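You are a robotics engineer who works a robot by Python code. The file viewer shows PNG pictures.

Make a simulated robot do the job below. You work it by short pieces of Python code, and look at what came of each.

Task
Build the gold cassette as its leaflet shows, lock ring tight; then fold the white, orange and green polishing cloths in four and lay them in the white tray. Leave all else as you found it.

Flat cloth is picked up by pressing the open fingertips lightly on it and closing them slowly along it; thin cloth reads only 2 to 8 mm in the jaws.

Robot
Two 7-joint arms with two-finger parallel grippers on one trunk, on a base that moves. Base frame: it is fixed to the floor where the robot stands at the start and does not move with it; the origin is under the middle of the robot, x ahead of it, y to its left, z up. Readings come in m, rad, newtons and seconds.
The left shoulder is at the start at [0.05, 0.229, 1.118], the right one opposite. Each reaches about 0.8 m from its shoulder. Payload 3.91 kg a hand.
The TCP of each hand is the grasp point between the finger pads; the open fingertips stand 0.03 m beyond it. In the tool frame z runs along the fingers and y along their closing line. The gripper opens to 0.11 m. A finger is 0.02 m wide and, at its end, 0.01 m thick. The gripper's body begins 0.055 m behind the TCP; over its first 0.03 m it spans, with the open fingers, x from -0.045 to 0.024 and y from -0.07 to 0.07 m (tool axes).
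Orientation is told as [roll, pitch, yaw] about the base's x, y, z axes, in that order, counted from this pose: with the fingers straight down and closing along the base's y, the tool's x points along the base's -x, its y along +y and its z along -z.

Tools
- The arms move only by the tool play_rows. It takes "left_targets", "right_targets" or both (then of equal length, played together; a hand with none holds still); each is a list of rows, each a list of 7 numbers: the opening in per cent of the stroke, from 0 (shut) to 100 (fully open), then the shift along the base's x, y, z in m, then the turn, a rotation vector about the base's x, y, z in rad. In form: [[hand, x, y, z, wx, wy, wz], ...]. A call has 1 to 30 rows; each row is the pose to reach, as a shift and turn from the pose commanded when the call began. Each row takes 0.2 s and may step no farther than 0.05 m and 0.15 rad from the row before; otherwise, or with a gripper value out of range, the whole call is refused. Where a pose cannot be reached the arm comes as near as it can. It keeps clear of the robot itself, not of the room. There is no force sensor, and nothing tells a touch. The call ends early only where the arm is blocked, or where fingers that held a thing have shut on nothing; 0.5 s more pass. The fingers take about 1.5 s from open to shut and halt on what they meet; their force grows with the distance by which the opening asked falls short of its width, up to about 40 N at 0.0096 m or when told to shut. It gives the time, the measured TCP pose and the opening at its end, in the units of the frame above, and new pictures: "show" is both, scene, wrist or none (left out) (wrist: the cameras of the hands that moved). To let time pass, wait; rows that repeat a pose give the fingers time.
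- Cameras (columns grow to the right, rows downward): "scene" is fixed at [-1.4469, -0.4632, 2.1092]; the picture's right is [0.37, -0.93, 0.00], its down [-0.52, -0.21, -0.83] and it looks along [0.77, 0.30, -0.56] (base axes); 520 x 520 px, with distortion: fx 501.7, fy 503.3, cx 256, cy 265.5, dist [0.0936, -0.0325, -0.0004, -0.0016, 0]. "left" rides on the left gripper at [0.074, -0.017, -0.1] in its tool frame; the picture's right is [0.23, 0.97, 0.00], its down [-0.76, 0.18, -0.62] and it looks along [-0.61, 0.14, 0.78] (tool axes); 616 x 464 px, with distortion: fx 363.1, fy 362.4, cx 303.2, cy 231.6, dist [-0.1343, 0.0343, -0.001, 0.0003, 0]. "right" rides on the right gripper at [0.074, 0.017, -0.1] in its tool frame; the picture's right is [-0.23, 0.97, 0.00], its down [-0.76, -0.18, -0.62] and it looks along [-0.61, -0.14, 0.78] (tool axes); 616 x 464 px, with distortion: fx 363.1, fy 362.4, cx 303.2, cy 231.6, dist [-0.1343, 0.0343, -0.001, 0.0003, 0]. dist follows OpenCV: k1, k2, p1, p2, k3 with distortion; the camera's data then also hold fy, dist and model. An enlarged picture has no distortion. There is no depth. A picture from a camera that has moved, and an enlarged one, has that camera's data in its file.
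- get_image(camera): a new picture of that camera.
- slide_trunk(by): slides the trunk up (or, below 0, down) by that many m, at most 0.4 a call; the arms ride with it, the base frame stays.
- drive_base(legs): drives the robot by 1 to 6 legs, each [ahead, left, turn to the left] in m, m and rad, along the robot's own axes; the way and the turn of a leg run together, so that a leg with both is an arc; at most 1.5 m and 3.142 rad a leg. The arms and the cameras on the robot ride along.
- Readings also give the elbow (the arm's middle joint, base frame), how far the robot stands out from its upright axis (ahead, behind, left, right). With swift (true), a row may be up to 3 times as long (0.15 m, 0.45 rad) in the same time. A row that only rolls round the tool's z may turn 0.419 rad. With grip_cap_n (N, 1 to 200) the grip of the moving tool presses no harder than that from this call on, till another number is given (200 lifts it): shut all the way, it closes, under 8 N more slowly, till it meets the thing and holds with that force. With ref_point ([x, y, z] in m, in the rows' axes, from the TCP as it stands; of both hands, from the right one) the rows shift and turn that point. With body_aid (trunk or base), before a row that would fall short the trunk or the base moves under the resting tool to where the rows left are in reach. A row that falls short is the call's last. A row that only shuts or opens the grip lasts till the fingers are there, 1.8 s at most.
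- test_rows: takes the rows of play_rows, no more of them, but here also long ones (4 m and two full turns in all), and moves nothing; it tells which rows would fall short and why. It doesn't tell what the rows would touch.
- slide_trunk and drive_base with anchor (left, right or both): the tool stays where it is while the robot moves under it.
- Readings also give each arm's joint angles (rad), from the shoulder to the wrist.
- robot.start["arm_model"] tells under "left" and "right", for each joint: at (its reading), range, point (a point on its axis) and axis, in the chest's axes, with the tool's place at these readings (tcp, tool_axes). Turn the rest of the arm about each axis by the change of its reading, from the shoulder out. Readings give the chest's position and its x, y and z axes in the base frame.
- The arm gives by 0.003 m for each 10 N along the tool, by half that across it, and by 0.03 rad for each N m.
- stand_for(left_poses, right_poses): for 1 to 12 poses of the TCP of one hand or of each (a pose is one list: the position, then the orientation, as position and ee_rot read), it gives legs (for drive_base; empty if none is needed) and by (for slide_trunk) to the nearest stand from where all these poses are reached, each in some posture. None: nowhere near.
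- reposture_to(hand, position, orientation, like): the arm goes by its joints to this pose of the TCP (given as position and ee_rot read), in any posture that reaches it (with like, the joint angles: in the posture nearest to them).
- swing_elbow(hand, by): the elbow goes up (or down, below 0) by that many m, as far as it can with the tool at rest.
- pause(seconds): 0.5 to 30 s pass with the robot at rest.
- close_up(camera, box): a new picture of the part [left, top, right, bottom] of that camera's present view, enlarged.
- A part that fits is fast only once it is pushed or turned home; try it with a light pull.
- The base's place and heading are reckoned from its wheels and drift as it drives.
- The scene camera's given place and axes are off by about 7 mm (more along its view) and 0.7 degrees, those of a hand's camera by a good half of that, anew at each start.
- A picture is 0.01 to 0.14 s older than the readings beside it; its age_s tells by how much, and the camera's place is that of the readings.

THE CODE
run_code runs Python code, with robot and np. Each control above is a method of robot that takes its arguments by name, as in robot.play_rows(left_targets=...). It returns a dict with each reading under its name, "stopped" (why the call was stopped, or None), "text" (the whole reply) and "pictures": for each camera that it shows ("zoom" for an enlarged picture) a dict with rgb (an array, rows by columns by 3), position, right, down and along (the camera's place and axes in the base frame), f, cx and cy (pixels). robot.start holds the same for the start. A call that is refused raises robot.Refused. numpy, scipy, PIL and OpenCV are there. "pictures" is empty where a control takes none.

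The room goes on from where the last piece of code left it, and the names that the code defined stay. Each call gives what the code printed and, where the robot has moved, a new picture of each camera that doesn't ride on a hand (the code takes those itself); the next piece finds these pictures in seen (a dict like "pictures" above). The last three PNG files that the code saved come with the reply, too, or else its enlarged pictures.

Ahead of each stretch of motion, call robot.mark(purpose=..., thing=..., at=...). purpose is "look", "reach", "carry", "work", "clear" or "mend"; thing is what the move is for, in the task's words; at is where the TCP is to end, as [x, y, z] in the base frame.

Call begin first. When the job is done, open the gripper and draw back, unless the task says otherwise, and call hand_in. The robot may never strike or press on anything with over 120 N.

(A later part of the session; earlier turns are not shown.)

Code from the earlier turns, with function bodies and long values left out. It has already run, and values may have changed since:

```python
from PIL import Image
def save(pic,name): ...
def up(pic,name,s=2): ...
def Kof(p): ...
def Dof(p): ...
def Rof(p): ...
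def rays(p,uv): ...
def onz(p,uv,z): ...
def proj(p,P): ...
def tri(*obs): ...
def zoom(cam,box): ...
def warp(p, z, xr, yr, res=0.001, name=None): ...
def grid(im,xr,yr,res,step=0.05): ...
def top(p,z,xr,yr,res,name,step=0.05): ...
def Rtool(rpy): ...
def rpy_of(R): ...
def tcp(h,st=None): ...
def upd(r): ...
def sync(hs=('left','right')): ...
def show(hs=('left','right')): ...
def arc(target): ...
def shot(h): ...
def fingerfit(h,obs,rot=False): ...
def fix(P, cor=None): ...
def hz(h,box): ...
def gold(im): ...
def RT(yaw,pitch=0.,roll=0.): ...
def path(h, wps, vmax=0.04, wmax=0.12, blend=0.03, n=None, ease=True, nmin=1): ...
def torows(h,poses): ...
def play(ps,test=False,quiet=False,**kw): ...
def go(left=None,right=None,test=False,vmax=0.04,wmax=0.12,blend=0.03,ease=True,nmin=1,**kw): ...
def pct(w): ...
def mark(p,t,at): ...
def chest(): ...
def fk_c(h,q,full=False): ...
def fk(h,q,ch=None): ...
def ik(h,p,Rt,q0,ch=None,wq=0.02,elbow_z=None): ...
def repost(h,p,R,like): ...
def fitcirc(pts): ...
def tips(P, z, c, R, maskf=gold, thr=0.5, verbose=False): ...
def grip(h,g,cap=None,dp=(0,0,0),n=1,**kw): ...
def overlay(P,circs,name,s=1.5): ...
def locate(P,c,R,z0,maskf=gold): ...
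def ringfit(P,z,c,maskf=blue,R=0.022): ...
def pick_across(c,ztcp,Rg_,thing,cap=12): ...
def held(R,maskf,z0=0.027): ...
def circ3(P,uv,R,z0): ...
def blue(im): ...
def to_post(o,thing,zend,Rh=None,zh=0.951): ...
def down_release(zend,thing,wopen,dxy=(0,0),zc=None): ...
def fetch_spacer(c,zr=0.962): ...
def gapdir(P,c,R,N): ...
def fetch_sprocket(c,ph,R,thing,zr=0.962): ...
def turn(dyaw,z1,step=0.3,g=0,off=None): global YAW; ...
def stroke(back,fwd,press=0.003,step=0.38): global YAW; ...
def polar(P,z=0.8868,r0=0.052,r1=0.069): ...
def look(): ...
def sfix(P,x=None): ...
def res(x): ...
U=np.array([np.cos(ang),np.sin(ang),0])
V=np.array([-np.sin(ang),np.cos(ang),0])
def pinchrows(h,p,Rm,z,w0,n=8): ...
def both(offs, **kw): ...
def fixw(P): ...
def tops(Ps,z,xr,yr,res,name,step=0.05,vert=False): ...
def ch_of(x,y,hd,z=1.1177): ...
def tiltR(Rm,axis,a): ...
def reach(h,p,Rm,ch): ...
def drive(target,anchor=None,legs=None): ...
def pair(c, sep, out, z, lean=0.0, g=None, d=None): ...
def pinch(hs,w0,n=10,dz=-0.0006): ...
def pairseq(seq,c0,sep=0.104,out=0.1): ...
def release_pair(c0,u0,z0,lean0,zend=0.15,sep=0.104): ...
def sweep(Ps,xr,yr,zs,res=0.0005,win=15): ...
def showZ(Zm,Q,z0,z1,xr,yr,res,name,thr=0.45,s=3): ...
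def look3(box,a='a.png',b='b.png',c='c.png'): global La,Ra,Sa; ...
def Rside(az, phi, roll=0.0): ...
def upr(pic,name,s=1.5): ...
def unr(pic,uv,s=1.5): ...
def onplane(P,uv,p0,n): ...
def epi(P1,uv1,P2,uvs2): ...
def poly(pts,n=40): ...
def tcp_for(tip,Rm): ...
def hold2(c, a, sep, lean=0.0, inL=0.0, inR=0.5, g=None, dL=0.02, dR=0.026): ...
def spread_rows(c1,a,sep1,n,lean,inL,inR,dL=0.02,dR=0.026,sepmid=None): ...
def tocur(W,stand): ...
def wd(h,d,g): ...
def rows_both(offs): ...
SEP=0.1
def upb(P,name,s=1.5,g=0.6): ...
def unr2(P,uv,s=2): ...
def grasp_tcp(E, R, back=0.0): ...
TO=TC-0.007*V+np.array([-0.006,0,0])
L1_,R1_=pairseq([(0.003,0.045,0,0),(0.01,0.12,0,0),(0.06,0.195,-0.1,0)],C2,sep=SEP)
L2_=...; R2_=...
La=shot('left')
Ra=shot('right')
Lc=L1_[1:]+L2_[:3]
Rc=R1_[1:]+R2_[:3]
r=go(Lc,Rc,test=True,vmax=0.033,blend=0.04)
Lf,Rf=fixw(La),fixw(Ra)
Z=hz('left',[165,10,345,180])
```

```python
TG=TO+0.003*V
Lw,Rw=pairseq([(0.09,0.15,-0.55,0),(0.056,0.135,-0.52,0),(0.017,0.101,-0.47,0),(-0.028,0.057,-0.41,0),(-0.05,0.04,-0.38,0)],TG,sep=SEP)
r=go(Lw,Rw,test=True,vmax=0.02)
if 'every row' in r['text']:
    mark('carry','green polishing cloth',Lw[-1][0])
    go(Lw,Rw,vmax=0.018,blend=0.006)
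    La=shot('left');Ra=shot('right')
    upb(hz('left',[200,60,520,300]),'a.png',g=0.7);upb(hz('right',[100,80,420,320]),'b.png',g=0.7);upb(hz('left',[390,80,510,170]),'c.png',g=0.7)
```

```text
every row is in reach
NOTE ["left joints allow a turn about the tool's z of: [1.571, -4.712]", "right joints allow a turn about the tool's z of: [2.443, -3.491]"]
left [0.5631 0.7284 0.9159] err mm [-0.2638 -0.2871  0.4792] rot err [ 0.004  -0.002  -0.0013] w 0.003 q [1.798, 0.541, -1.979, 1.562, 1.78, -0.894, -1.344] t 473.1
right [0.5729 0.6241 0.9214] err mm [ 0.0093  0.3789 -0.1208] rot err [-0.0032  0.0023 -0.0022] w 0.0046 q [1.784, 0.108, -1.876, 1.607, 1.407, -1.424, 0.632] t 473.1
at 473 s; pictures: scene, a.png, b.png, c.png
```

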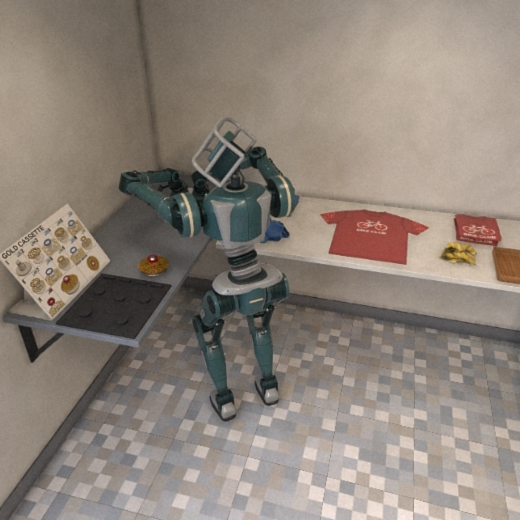

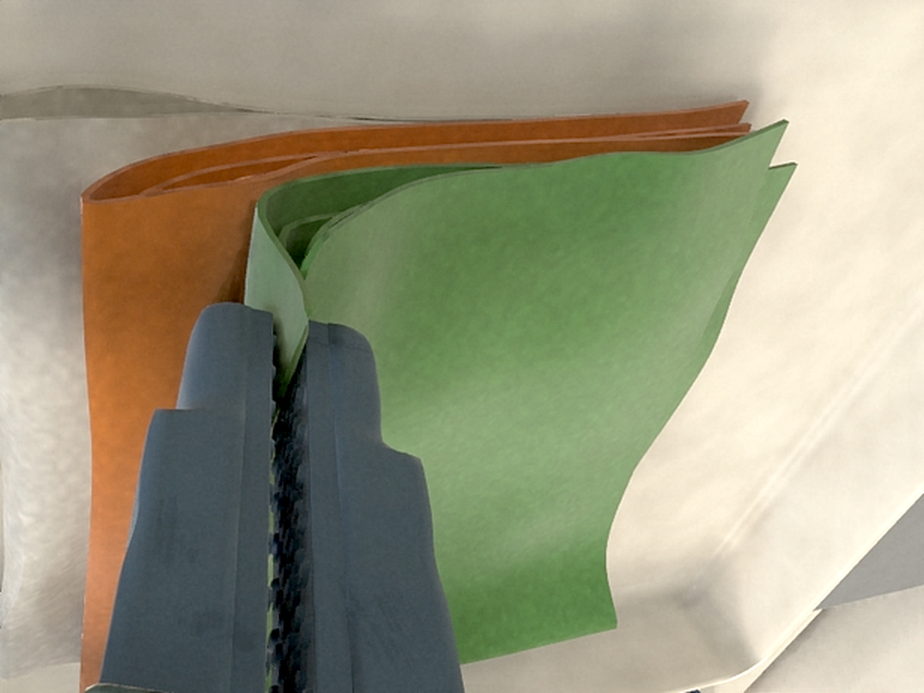

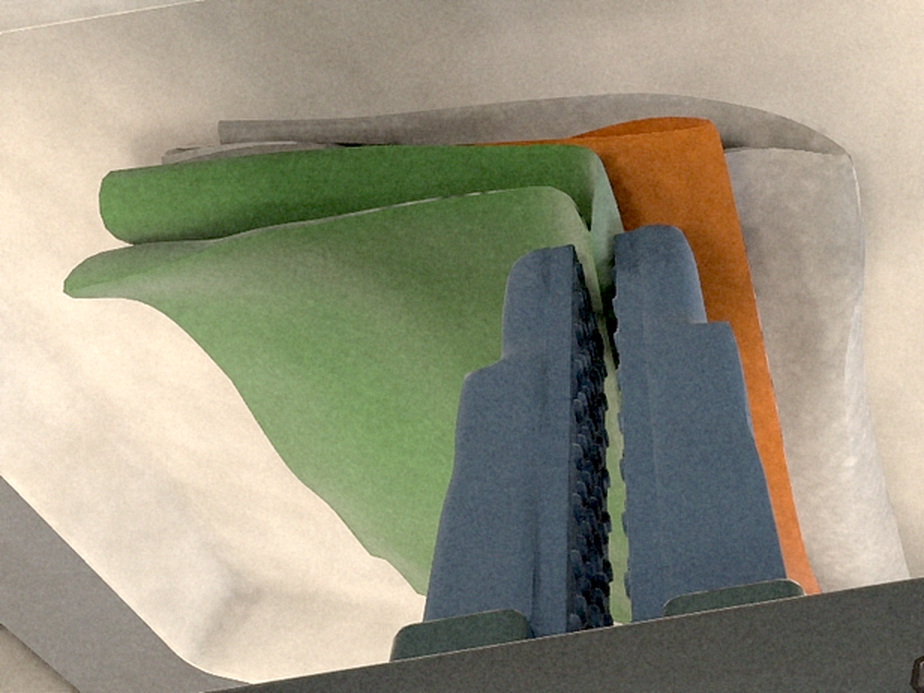

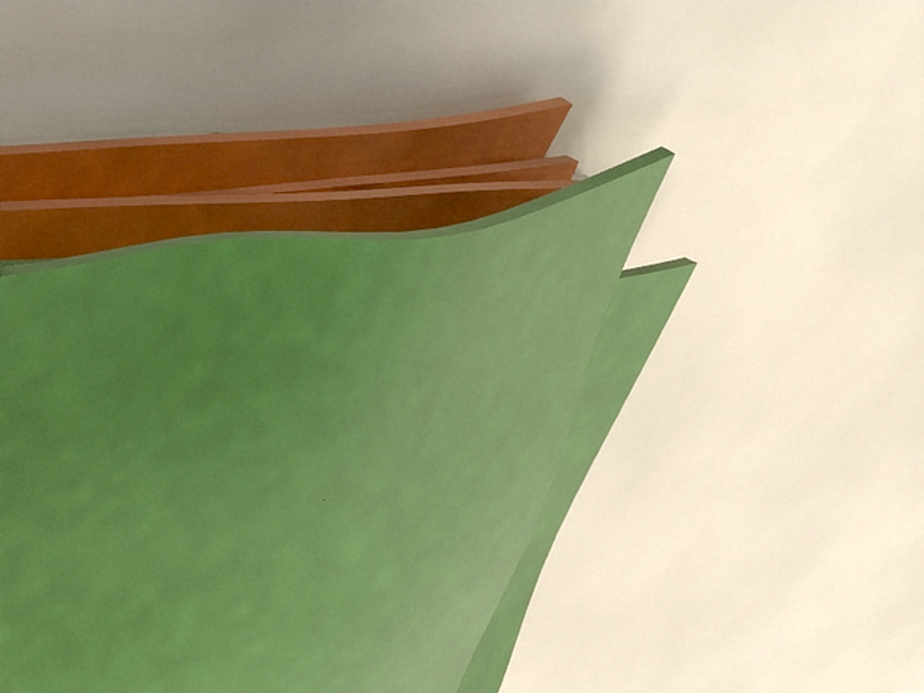

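```python
Z=hz('right',[110,105,214,190]);upb(Z,'a.png',1.5,g=0.6)
Z2=hz('left',[270,90,400,180]);upb(Z2,'b.png',1.5,g=0.6)
B=fixw(hz('right',[100,80,420,320]));A=fixw(hz('left',[200,60,520,300]))
for nm,uv,z in [('green low near',(102,185),0.872),('green top near',(65,293),0.885),('white low',(219,122),0.852),('white up',(164,152),0.858),('white fold',(850,155),0.86),('orange fold',(715,122),0.872)]: print(nm,onz(B,np.array(uv)/1.5,z))
for nm,uv,z in [('green top far',(786,121),0.875),('orange far',(747,101),0.864),('orange fold',(83,195),0.872)]: print(nm,onz(A,np.array(uv)/1.5,z))
print(tri((A,np.array([616,628])/1.5),(B,np.array([65,293])/1.5)))
```

```text
green low near [0.6999 0.6287 0.872 ]
green top near [0.7115 0.6478 0.885 ]
white low [0.6827 0.6251 0.852 ]
white up [0.6949 0.6293 0.858 ]
white fold [0.5534 0.6191 0.86  ]
orange fold [0.571  0.6077 0.872 ]
green top far [0.6589 0.7723 0.875 ]
orange far [0.661  0.7708 0.864 ]
orange fold [0.5468 0.7427 0.872 ]
(array([0.7051, 0.6441, 0.8872]), array([0.0016, 0.0016]))
at 473 s; pictures: a.png, b.png
```

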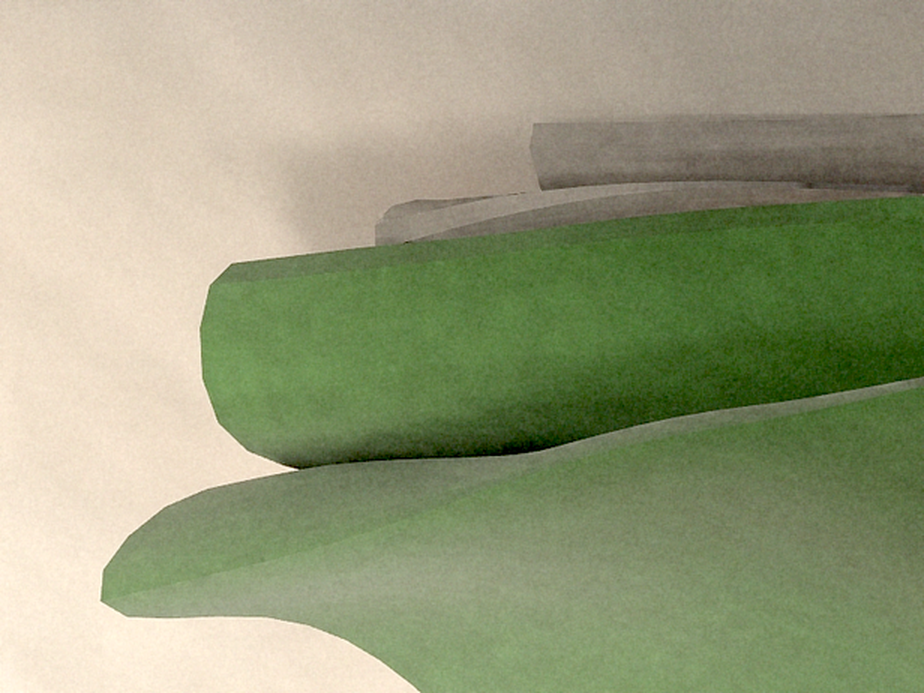

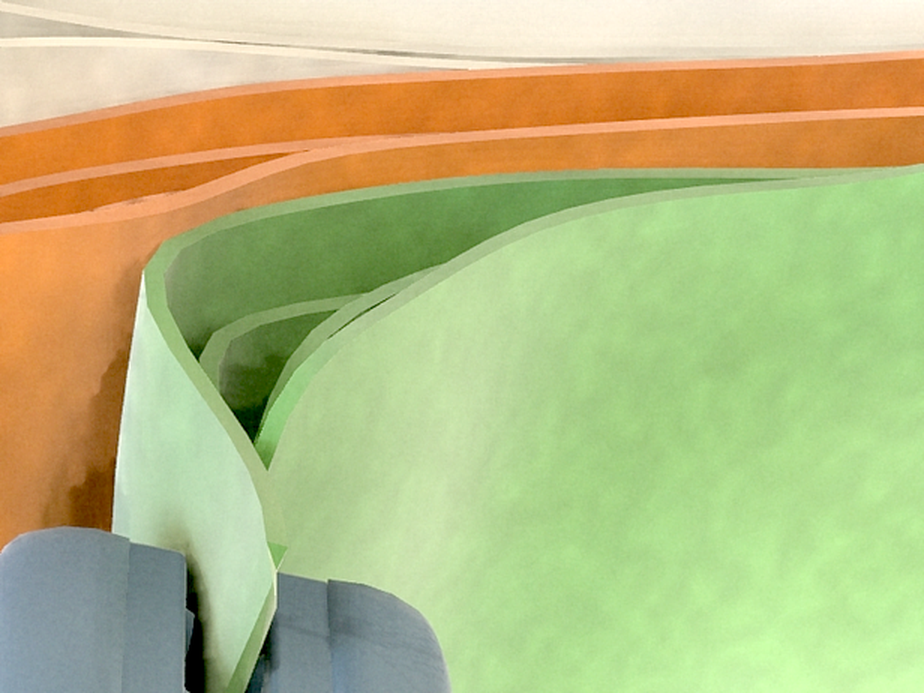

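```python
ps={'left':[],'right':[]}
u0,z0,l0=-0.05,0.04,-0.38
for du,dz,ln,w,ds in [(-0.002,0.0,1,0.012,0),(-0.007,-0.001,0.95,0.022,0),(-0.015,-0.003,0.85,0.028,0),(-0.025,-0.006,0.75,0.03,0),(-0.035,-0.008,0.65,0.03,0),(-0.044,-0.008,0.58,0.03,0),(-0.048,0.0,0.52,0.03,0),(-0.045,0.025,0.45,0.038,0.003),(-0.032,0.06,0.36,0.05,0.008),(-0.012,0.092,0.27,0.06,0.014),(0.01,0.115,0.18,0.07,0.02),(0.026,0.128,0.11,0.08,0.024),(0.033,0.132,0.08,0.085,0.026)]:
    W=pair(TG+(u0+du)*U,SEP+ds,0.1,z0+dz,lean=l0*ln,g=pct(w))
    for h in ps: ps[h].append(W[h])
r=play(ps,test=True)
if 'every row' in r['text']:
    mark('clear','green polishing cloth',ps['left'][-1][0])
    play(ps)
    La=shot('left');Ra=shot('right');up(La,'a.png',1.5);up(Ra,'b.png',1.5)
    tops([La,Ra],0.878,(0.46,0.82),(0.55,0.82),0.0004,'c.png',0.02)
```

```text
every row is in reach
NOTE ["left joints allow a turn about the tool's z of: [1.396, -4.712]", "right joints allow a turn about the tool's z of: [2.793, -3.142]"]
left [0.6051 0.746  1.0503] err mm [0.0761 0.0901 0.7637] rot err [-0.0009 -0.0015 -0.0025] w 0.0852 q [1.915, 0.136, -1.88, 0.812, 2.096, -1.6, -1.637] t 476.2
right [0.6173 0.6152 1.0562] err mm [0.1669 0.1275 0.5637] rot err [ 0.0011 -0.0003  0.0006] w 0.0855 q [1.883, 0.291, -1.606, 1.401, 1.801, -1.585, 0.246] t 476.2
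at 476 s; pictures: scene, a.png, b.png, c.png
```

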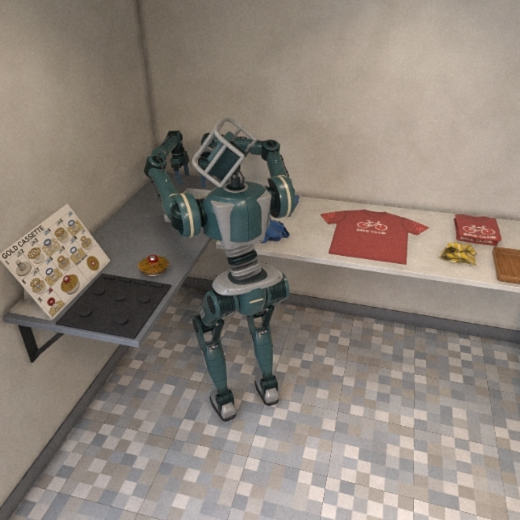

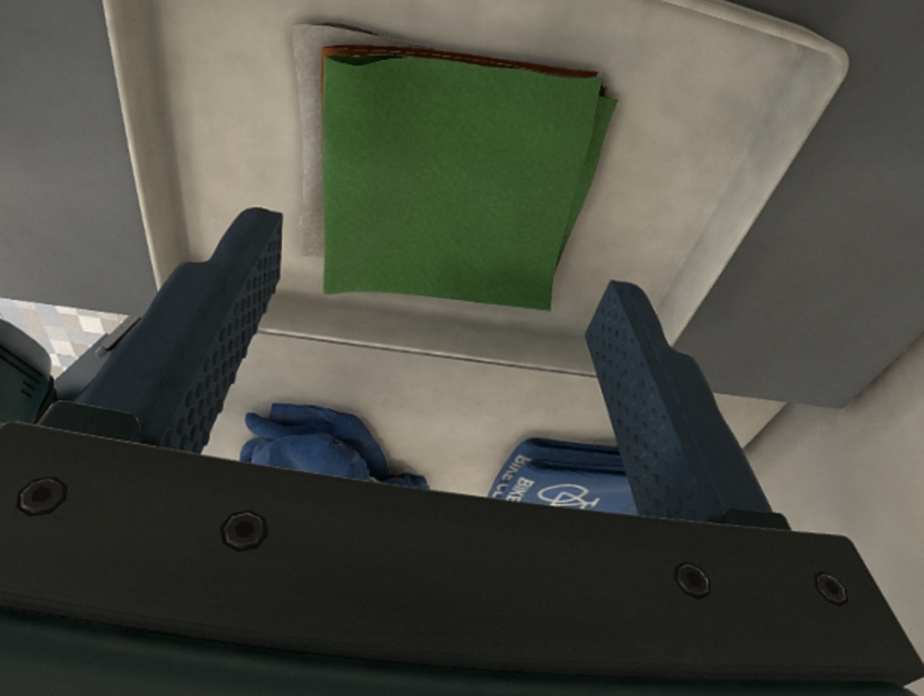

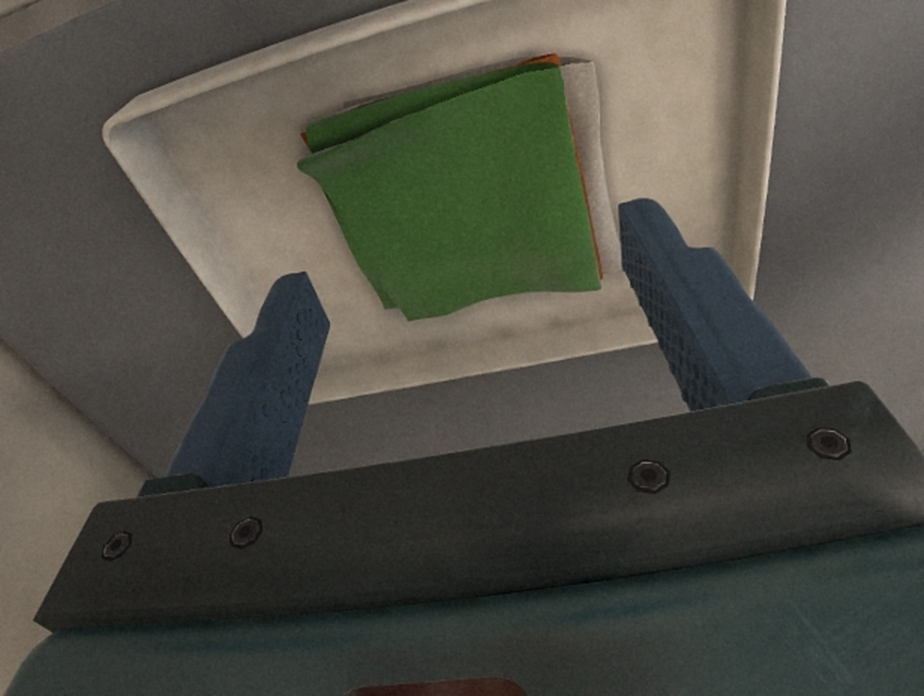

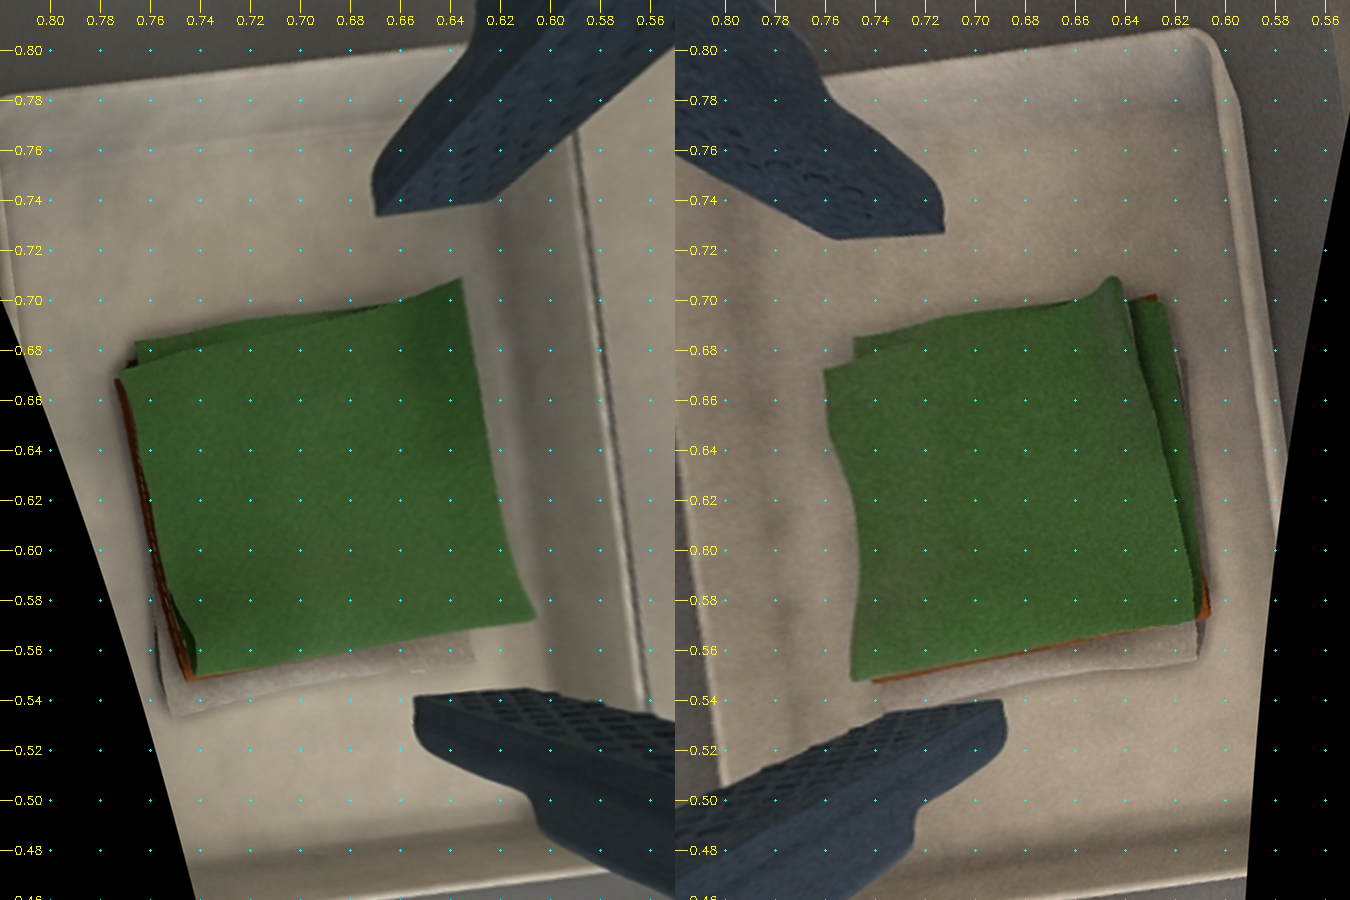

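```python
S_now=robot.get_image(camera='scene')['pictures']['scene']
S_0=robot.start['pictures']['scene']
Image.fromarray(np.hstack([np.asarray(S_0['rgb']),np.asarray(S_now['rgb'])]).astype(np.uint8)).resize((1820,910),Image.LANCZOS).save('a.png')
Zk=zoom('scene',[0,195,180,350]);up(Zk,'b.png',2.2)
xr=(0.52,0.73);yr=(0.59,0.79)
Zl=hz('left',[170,0,440,230]);Zr_=hz('right',[170,10,440,230])
Zm,Q=sweep([fixw(Zl),fixw(Zr_)],xr,yr,np.arange(0.845,0.91,0.001),0.0006,19)
showZ(Zm,Q,0.845,0.90,xr,yr,0.0006,'c.png',thr=0.3)
show()
```

```text
left [0.6051 0.746  1.0503] [ 0.032 -0.101 -1.477] w 0.0852 q [1.915, 0.136, -1.88, 0.812, 2.096, -1.6, -1.637] el [0.306, 0.6969, 1.2151]
right [0.6173 0.6152 1.0562] [-0.031 -0.101  1.674] w 0.0855 q [1.883, 0.291, -1.606, 1.401, 1.801, -1.585, 0.246] el [0.6969, 0.3089, 1.2081]
t 476.2 base [0.247, 0.2721, 0.802] chest [0.2474, 0.2747, 1.1159] stopped None
at 476 s; pictures: a.png, b.png, c.png
```

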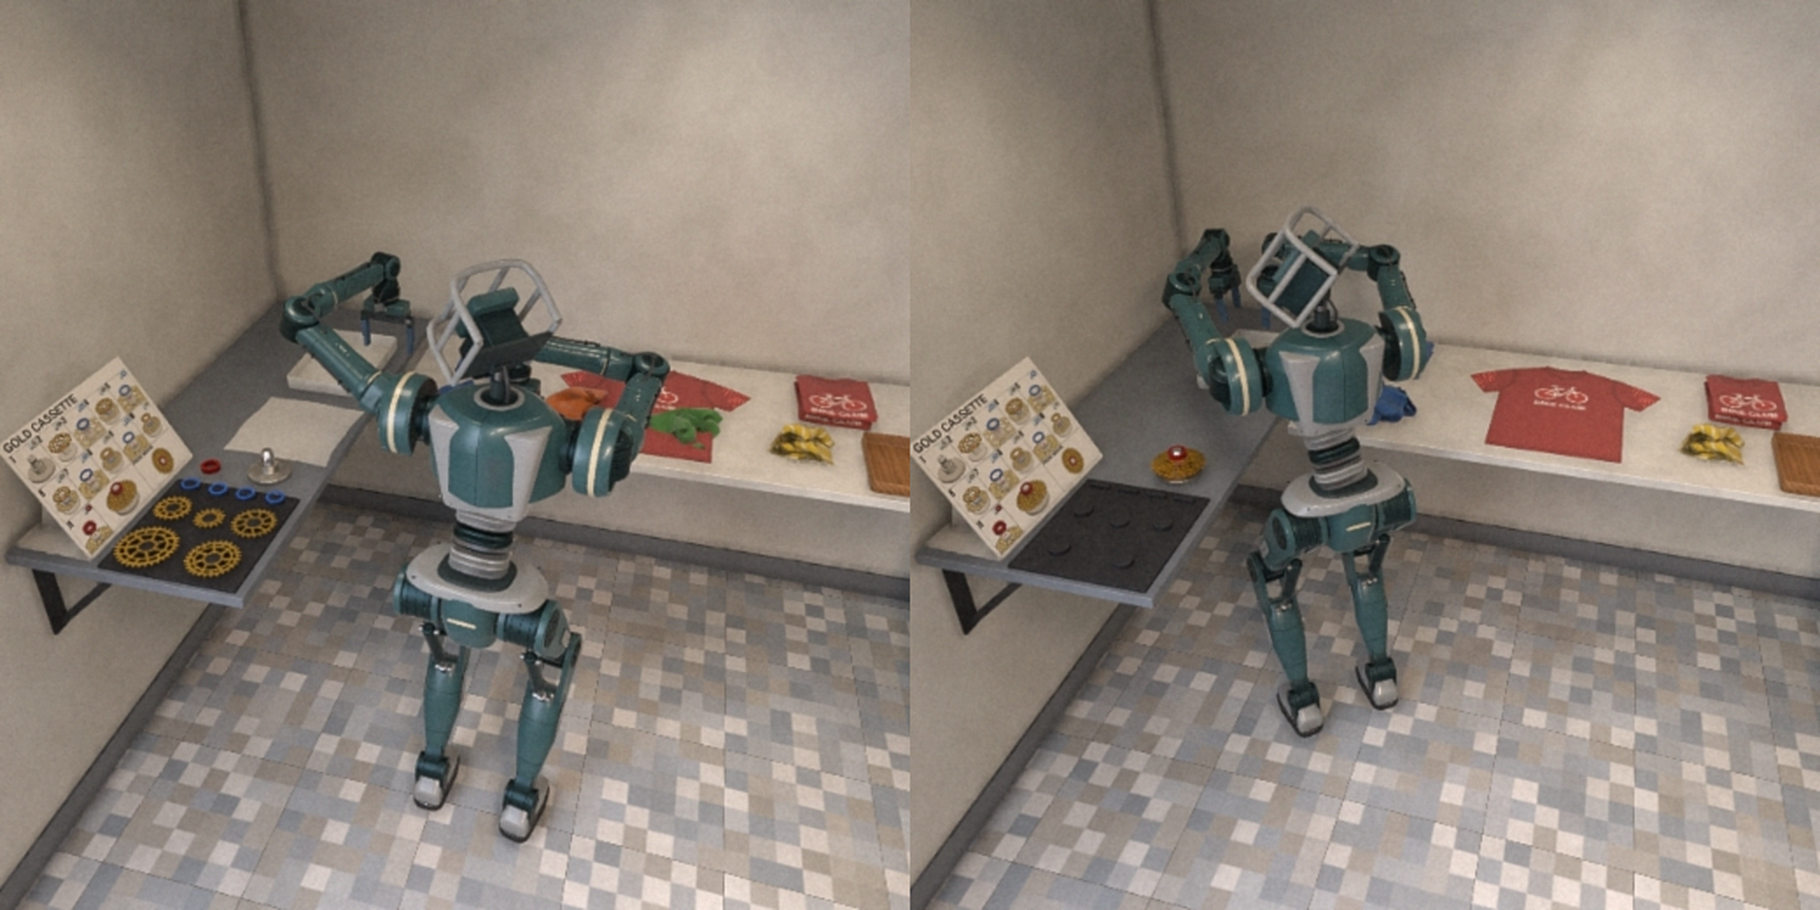

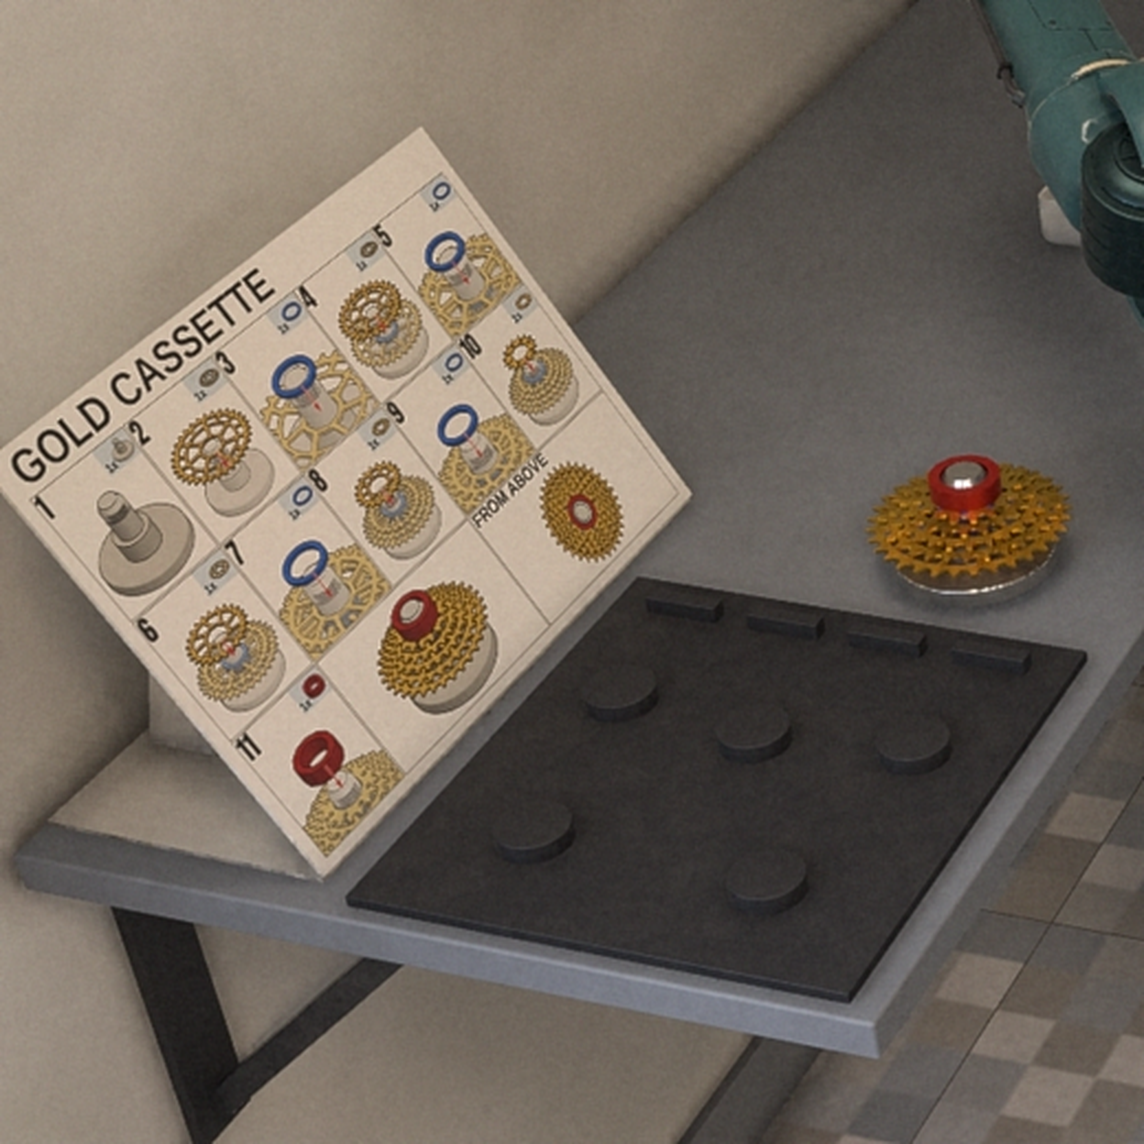

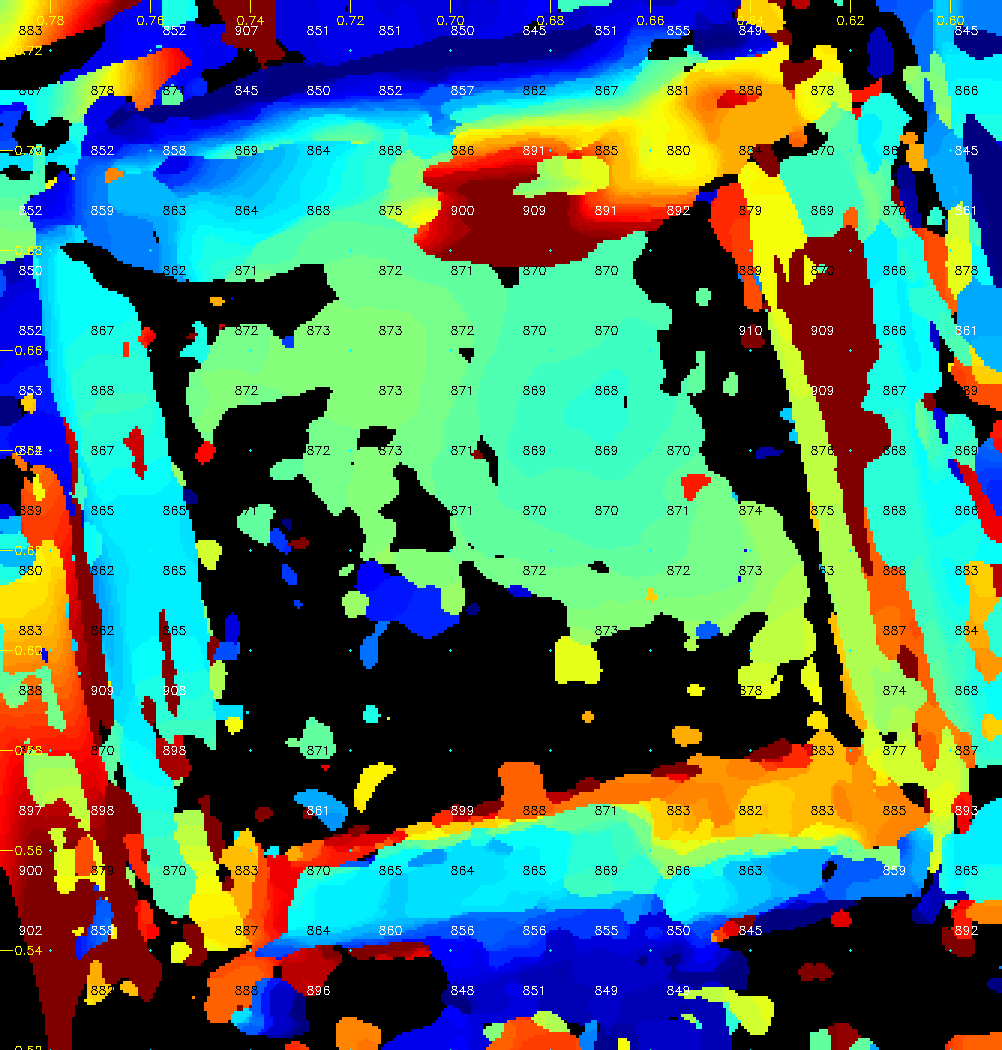

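Request:
hand_in()

```text
Handed in.
```

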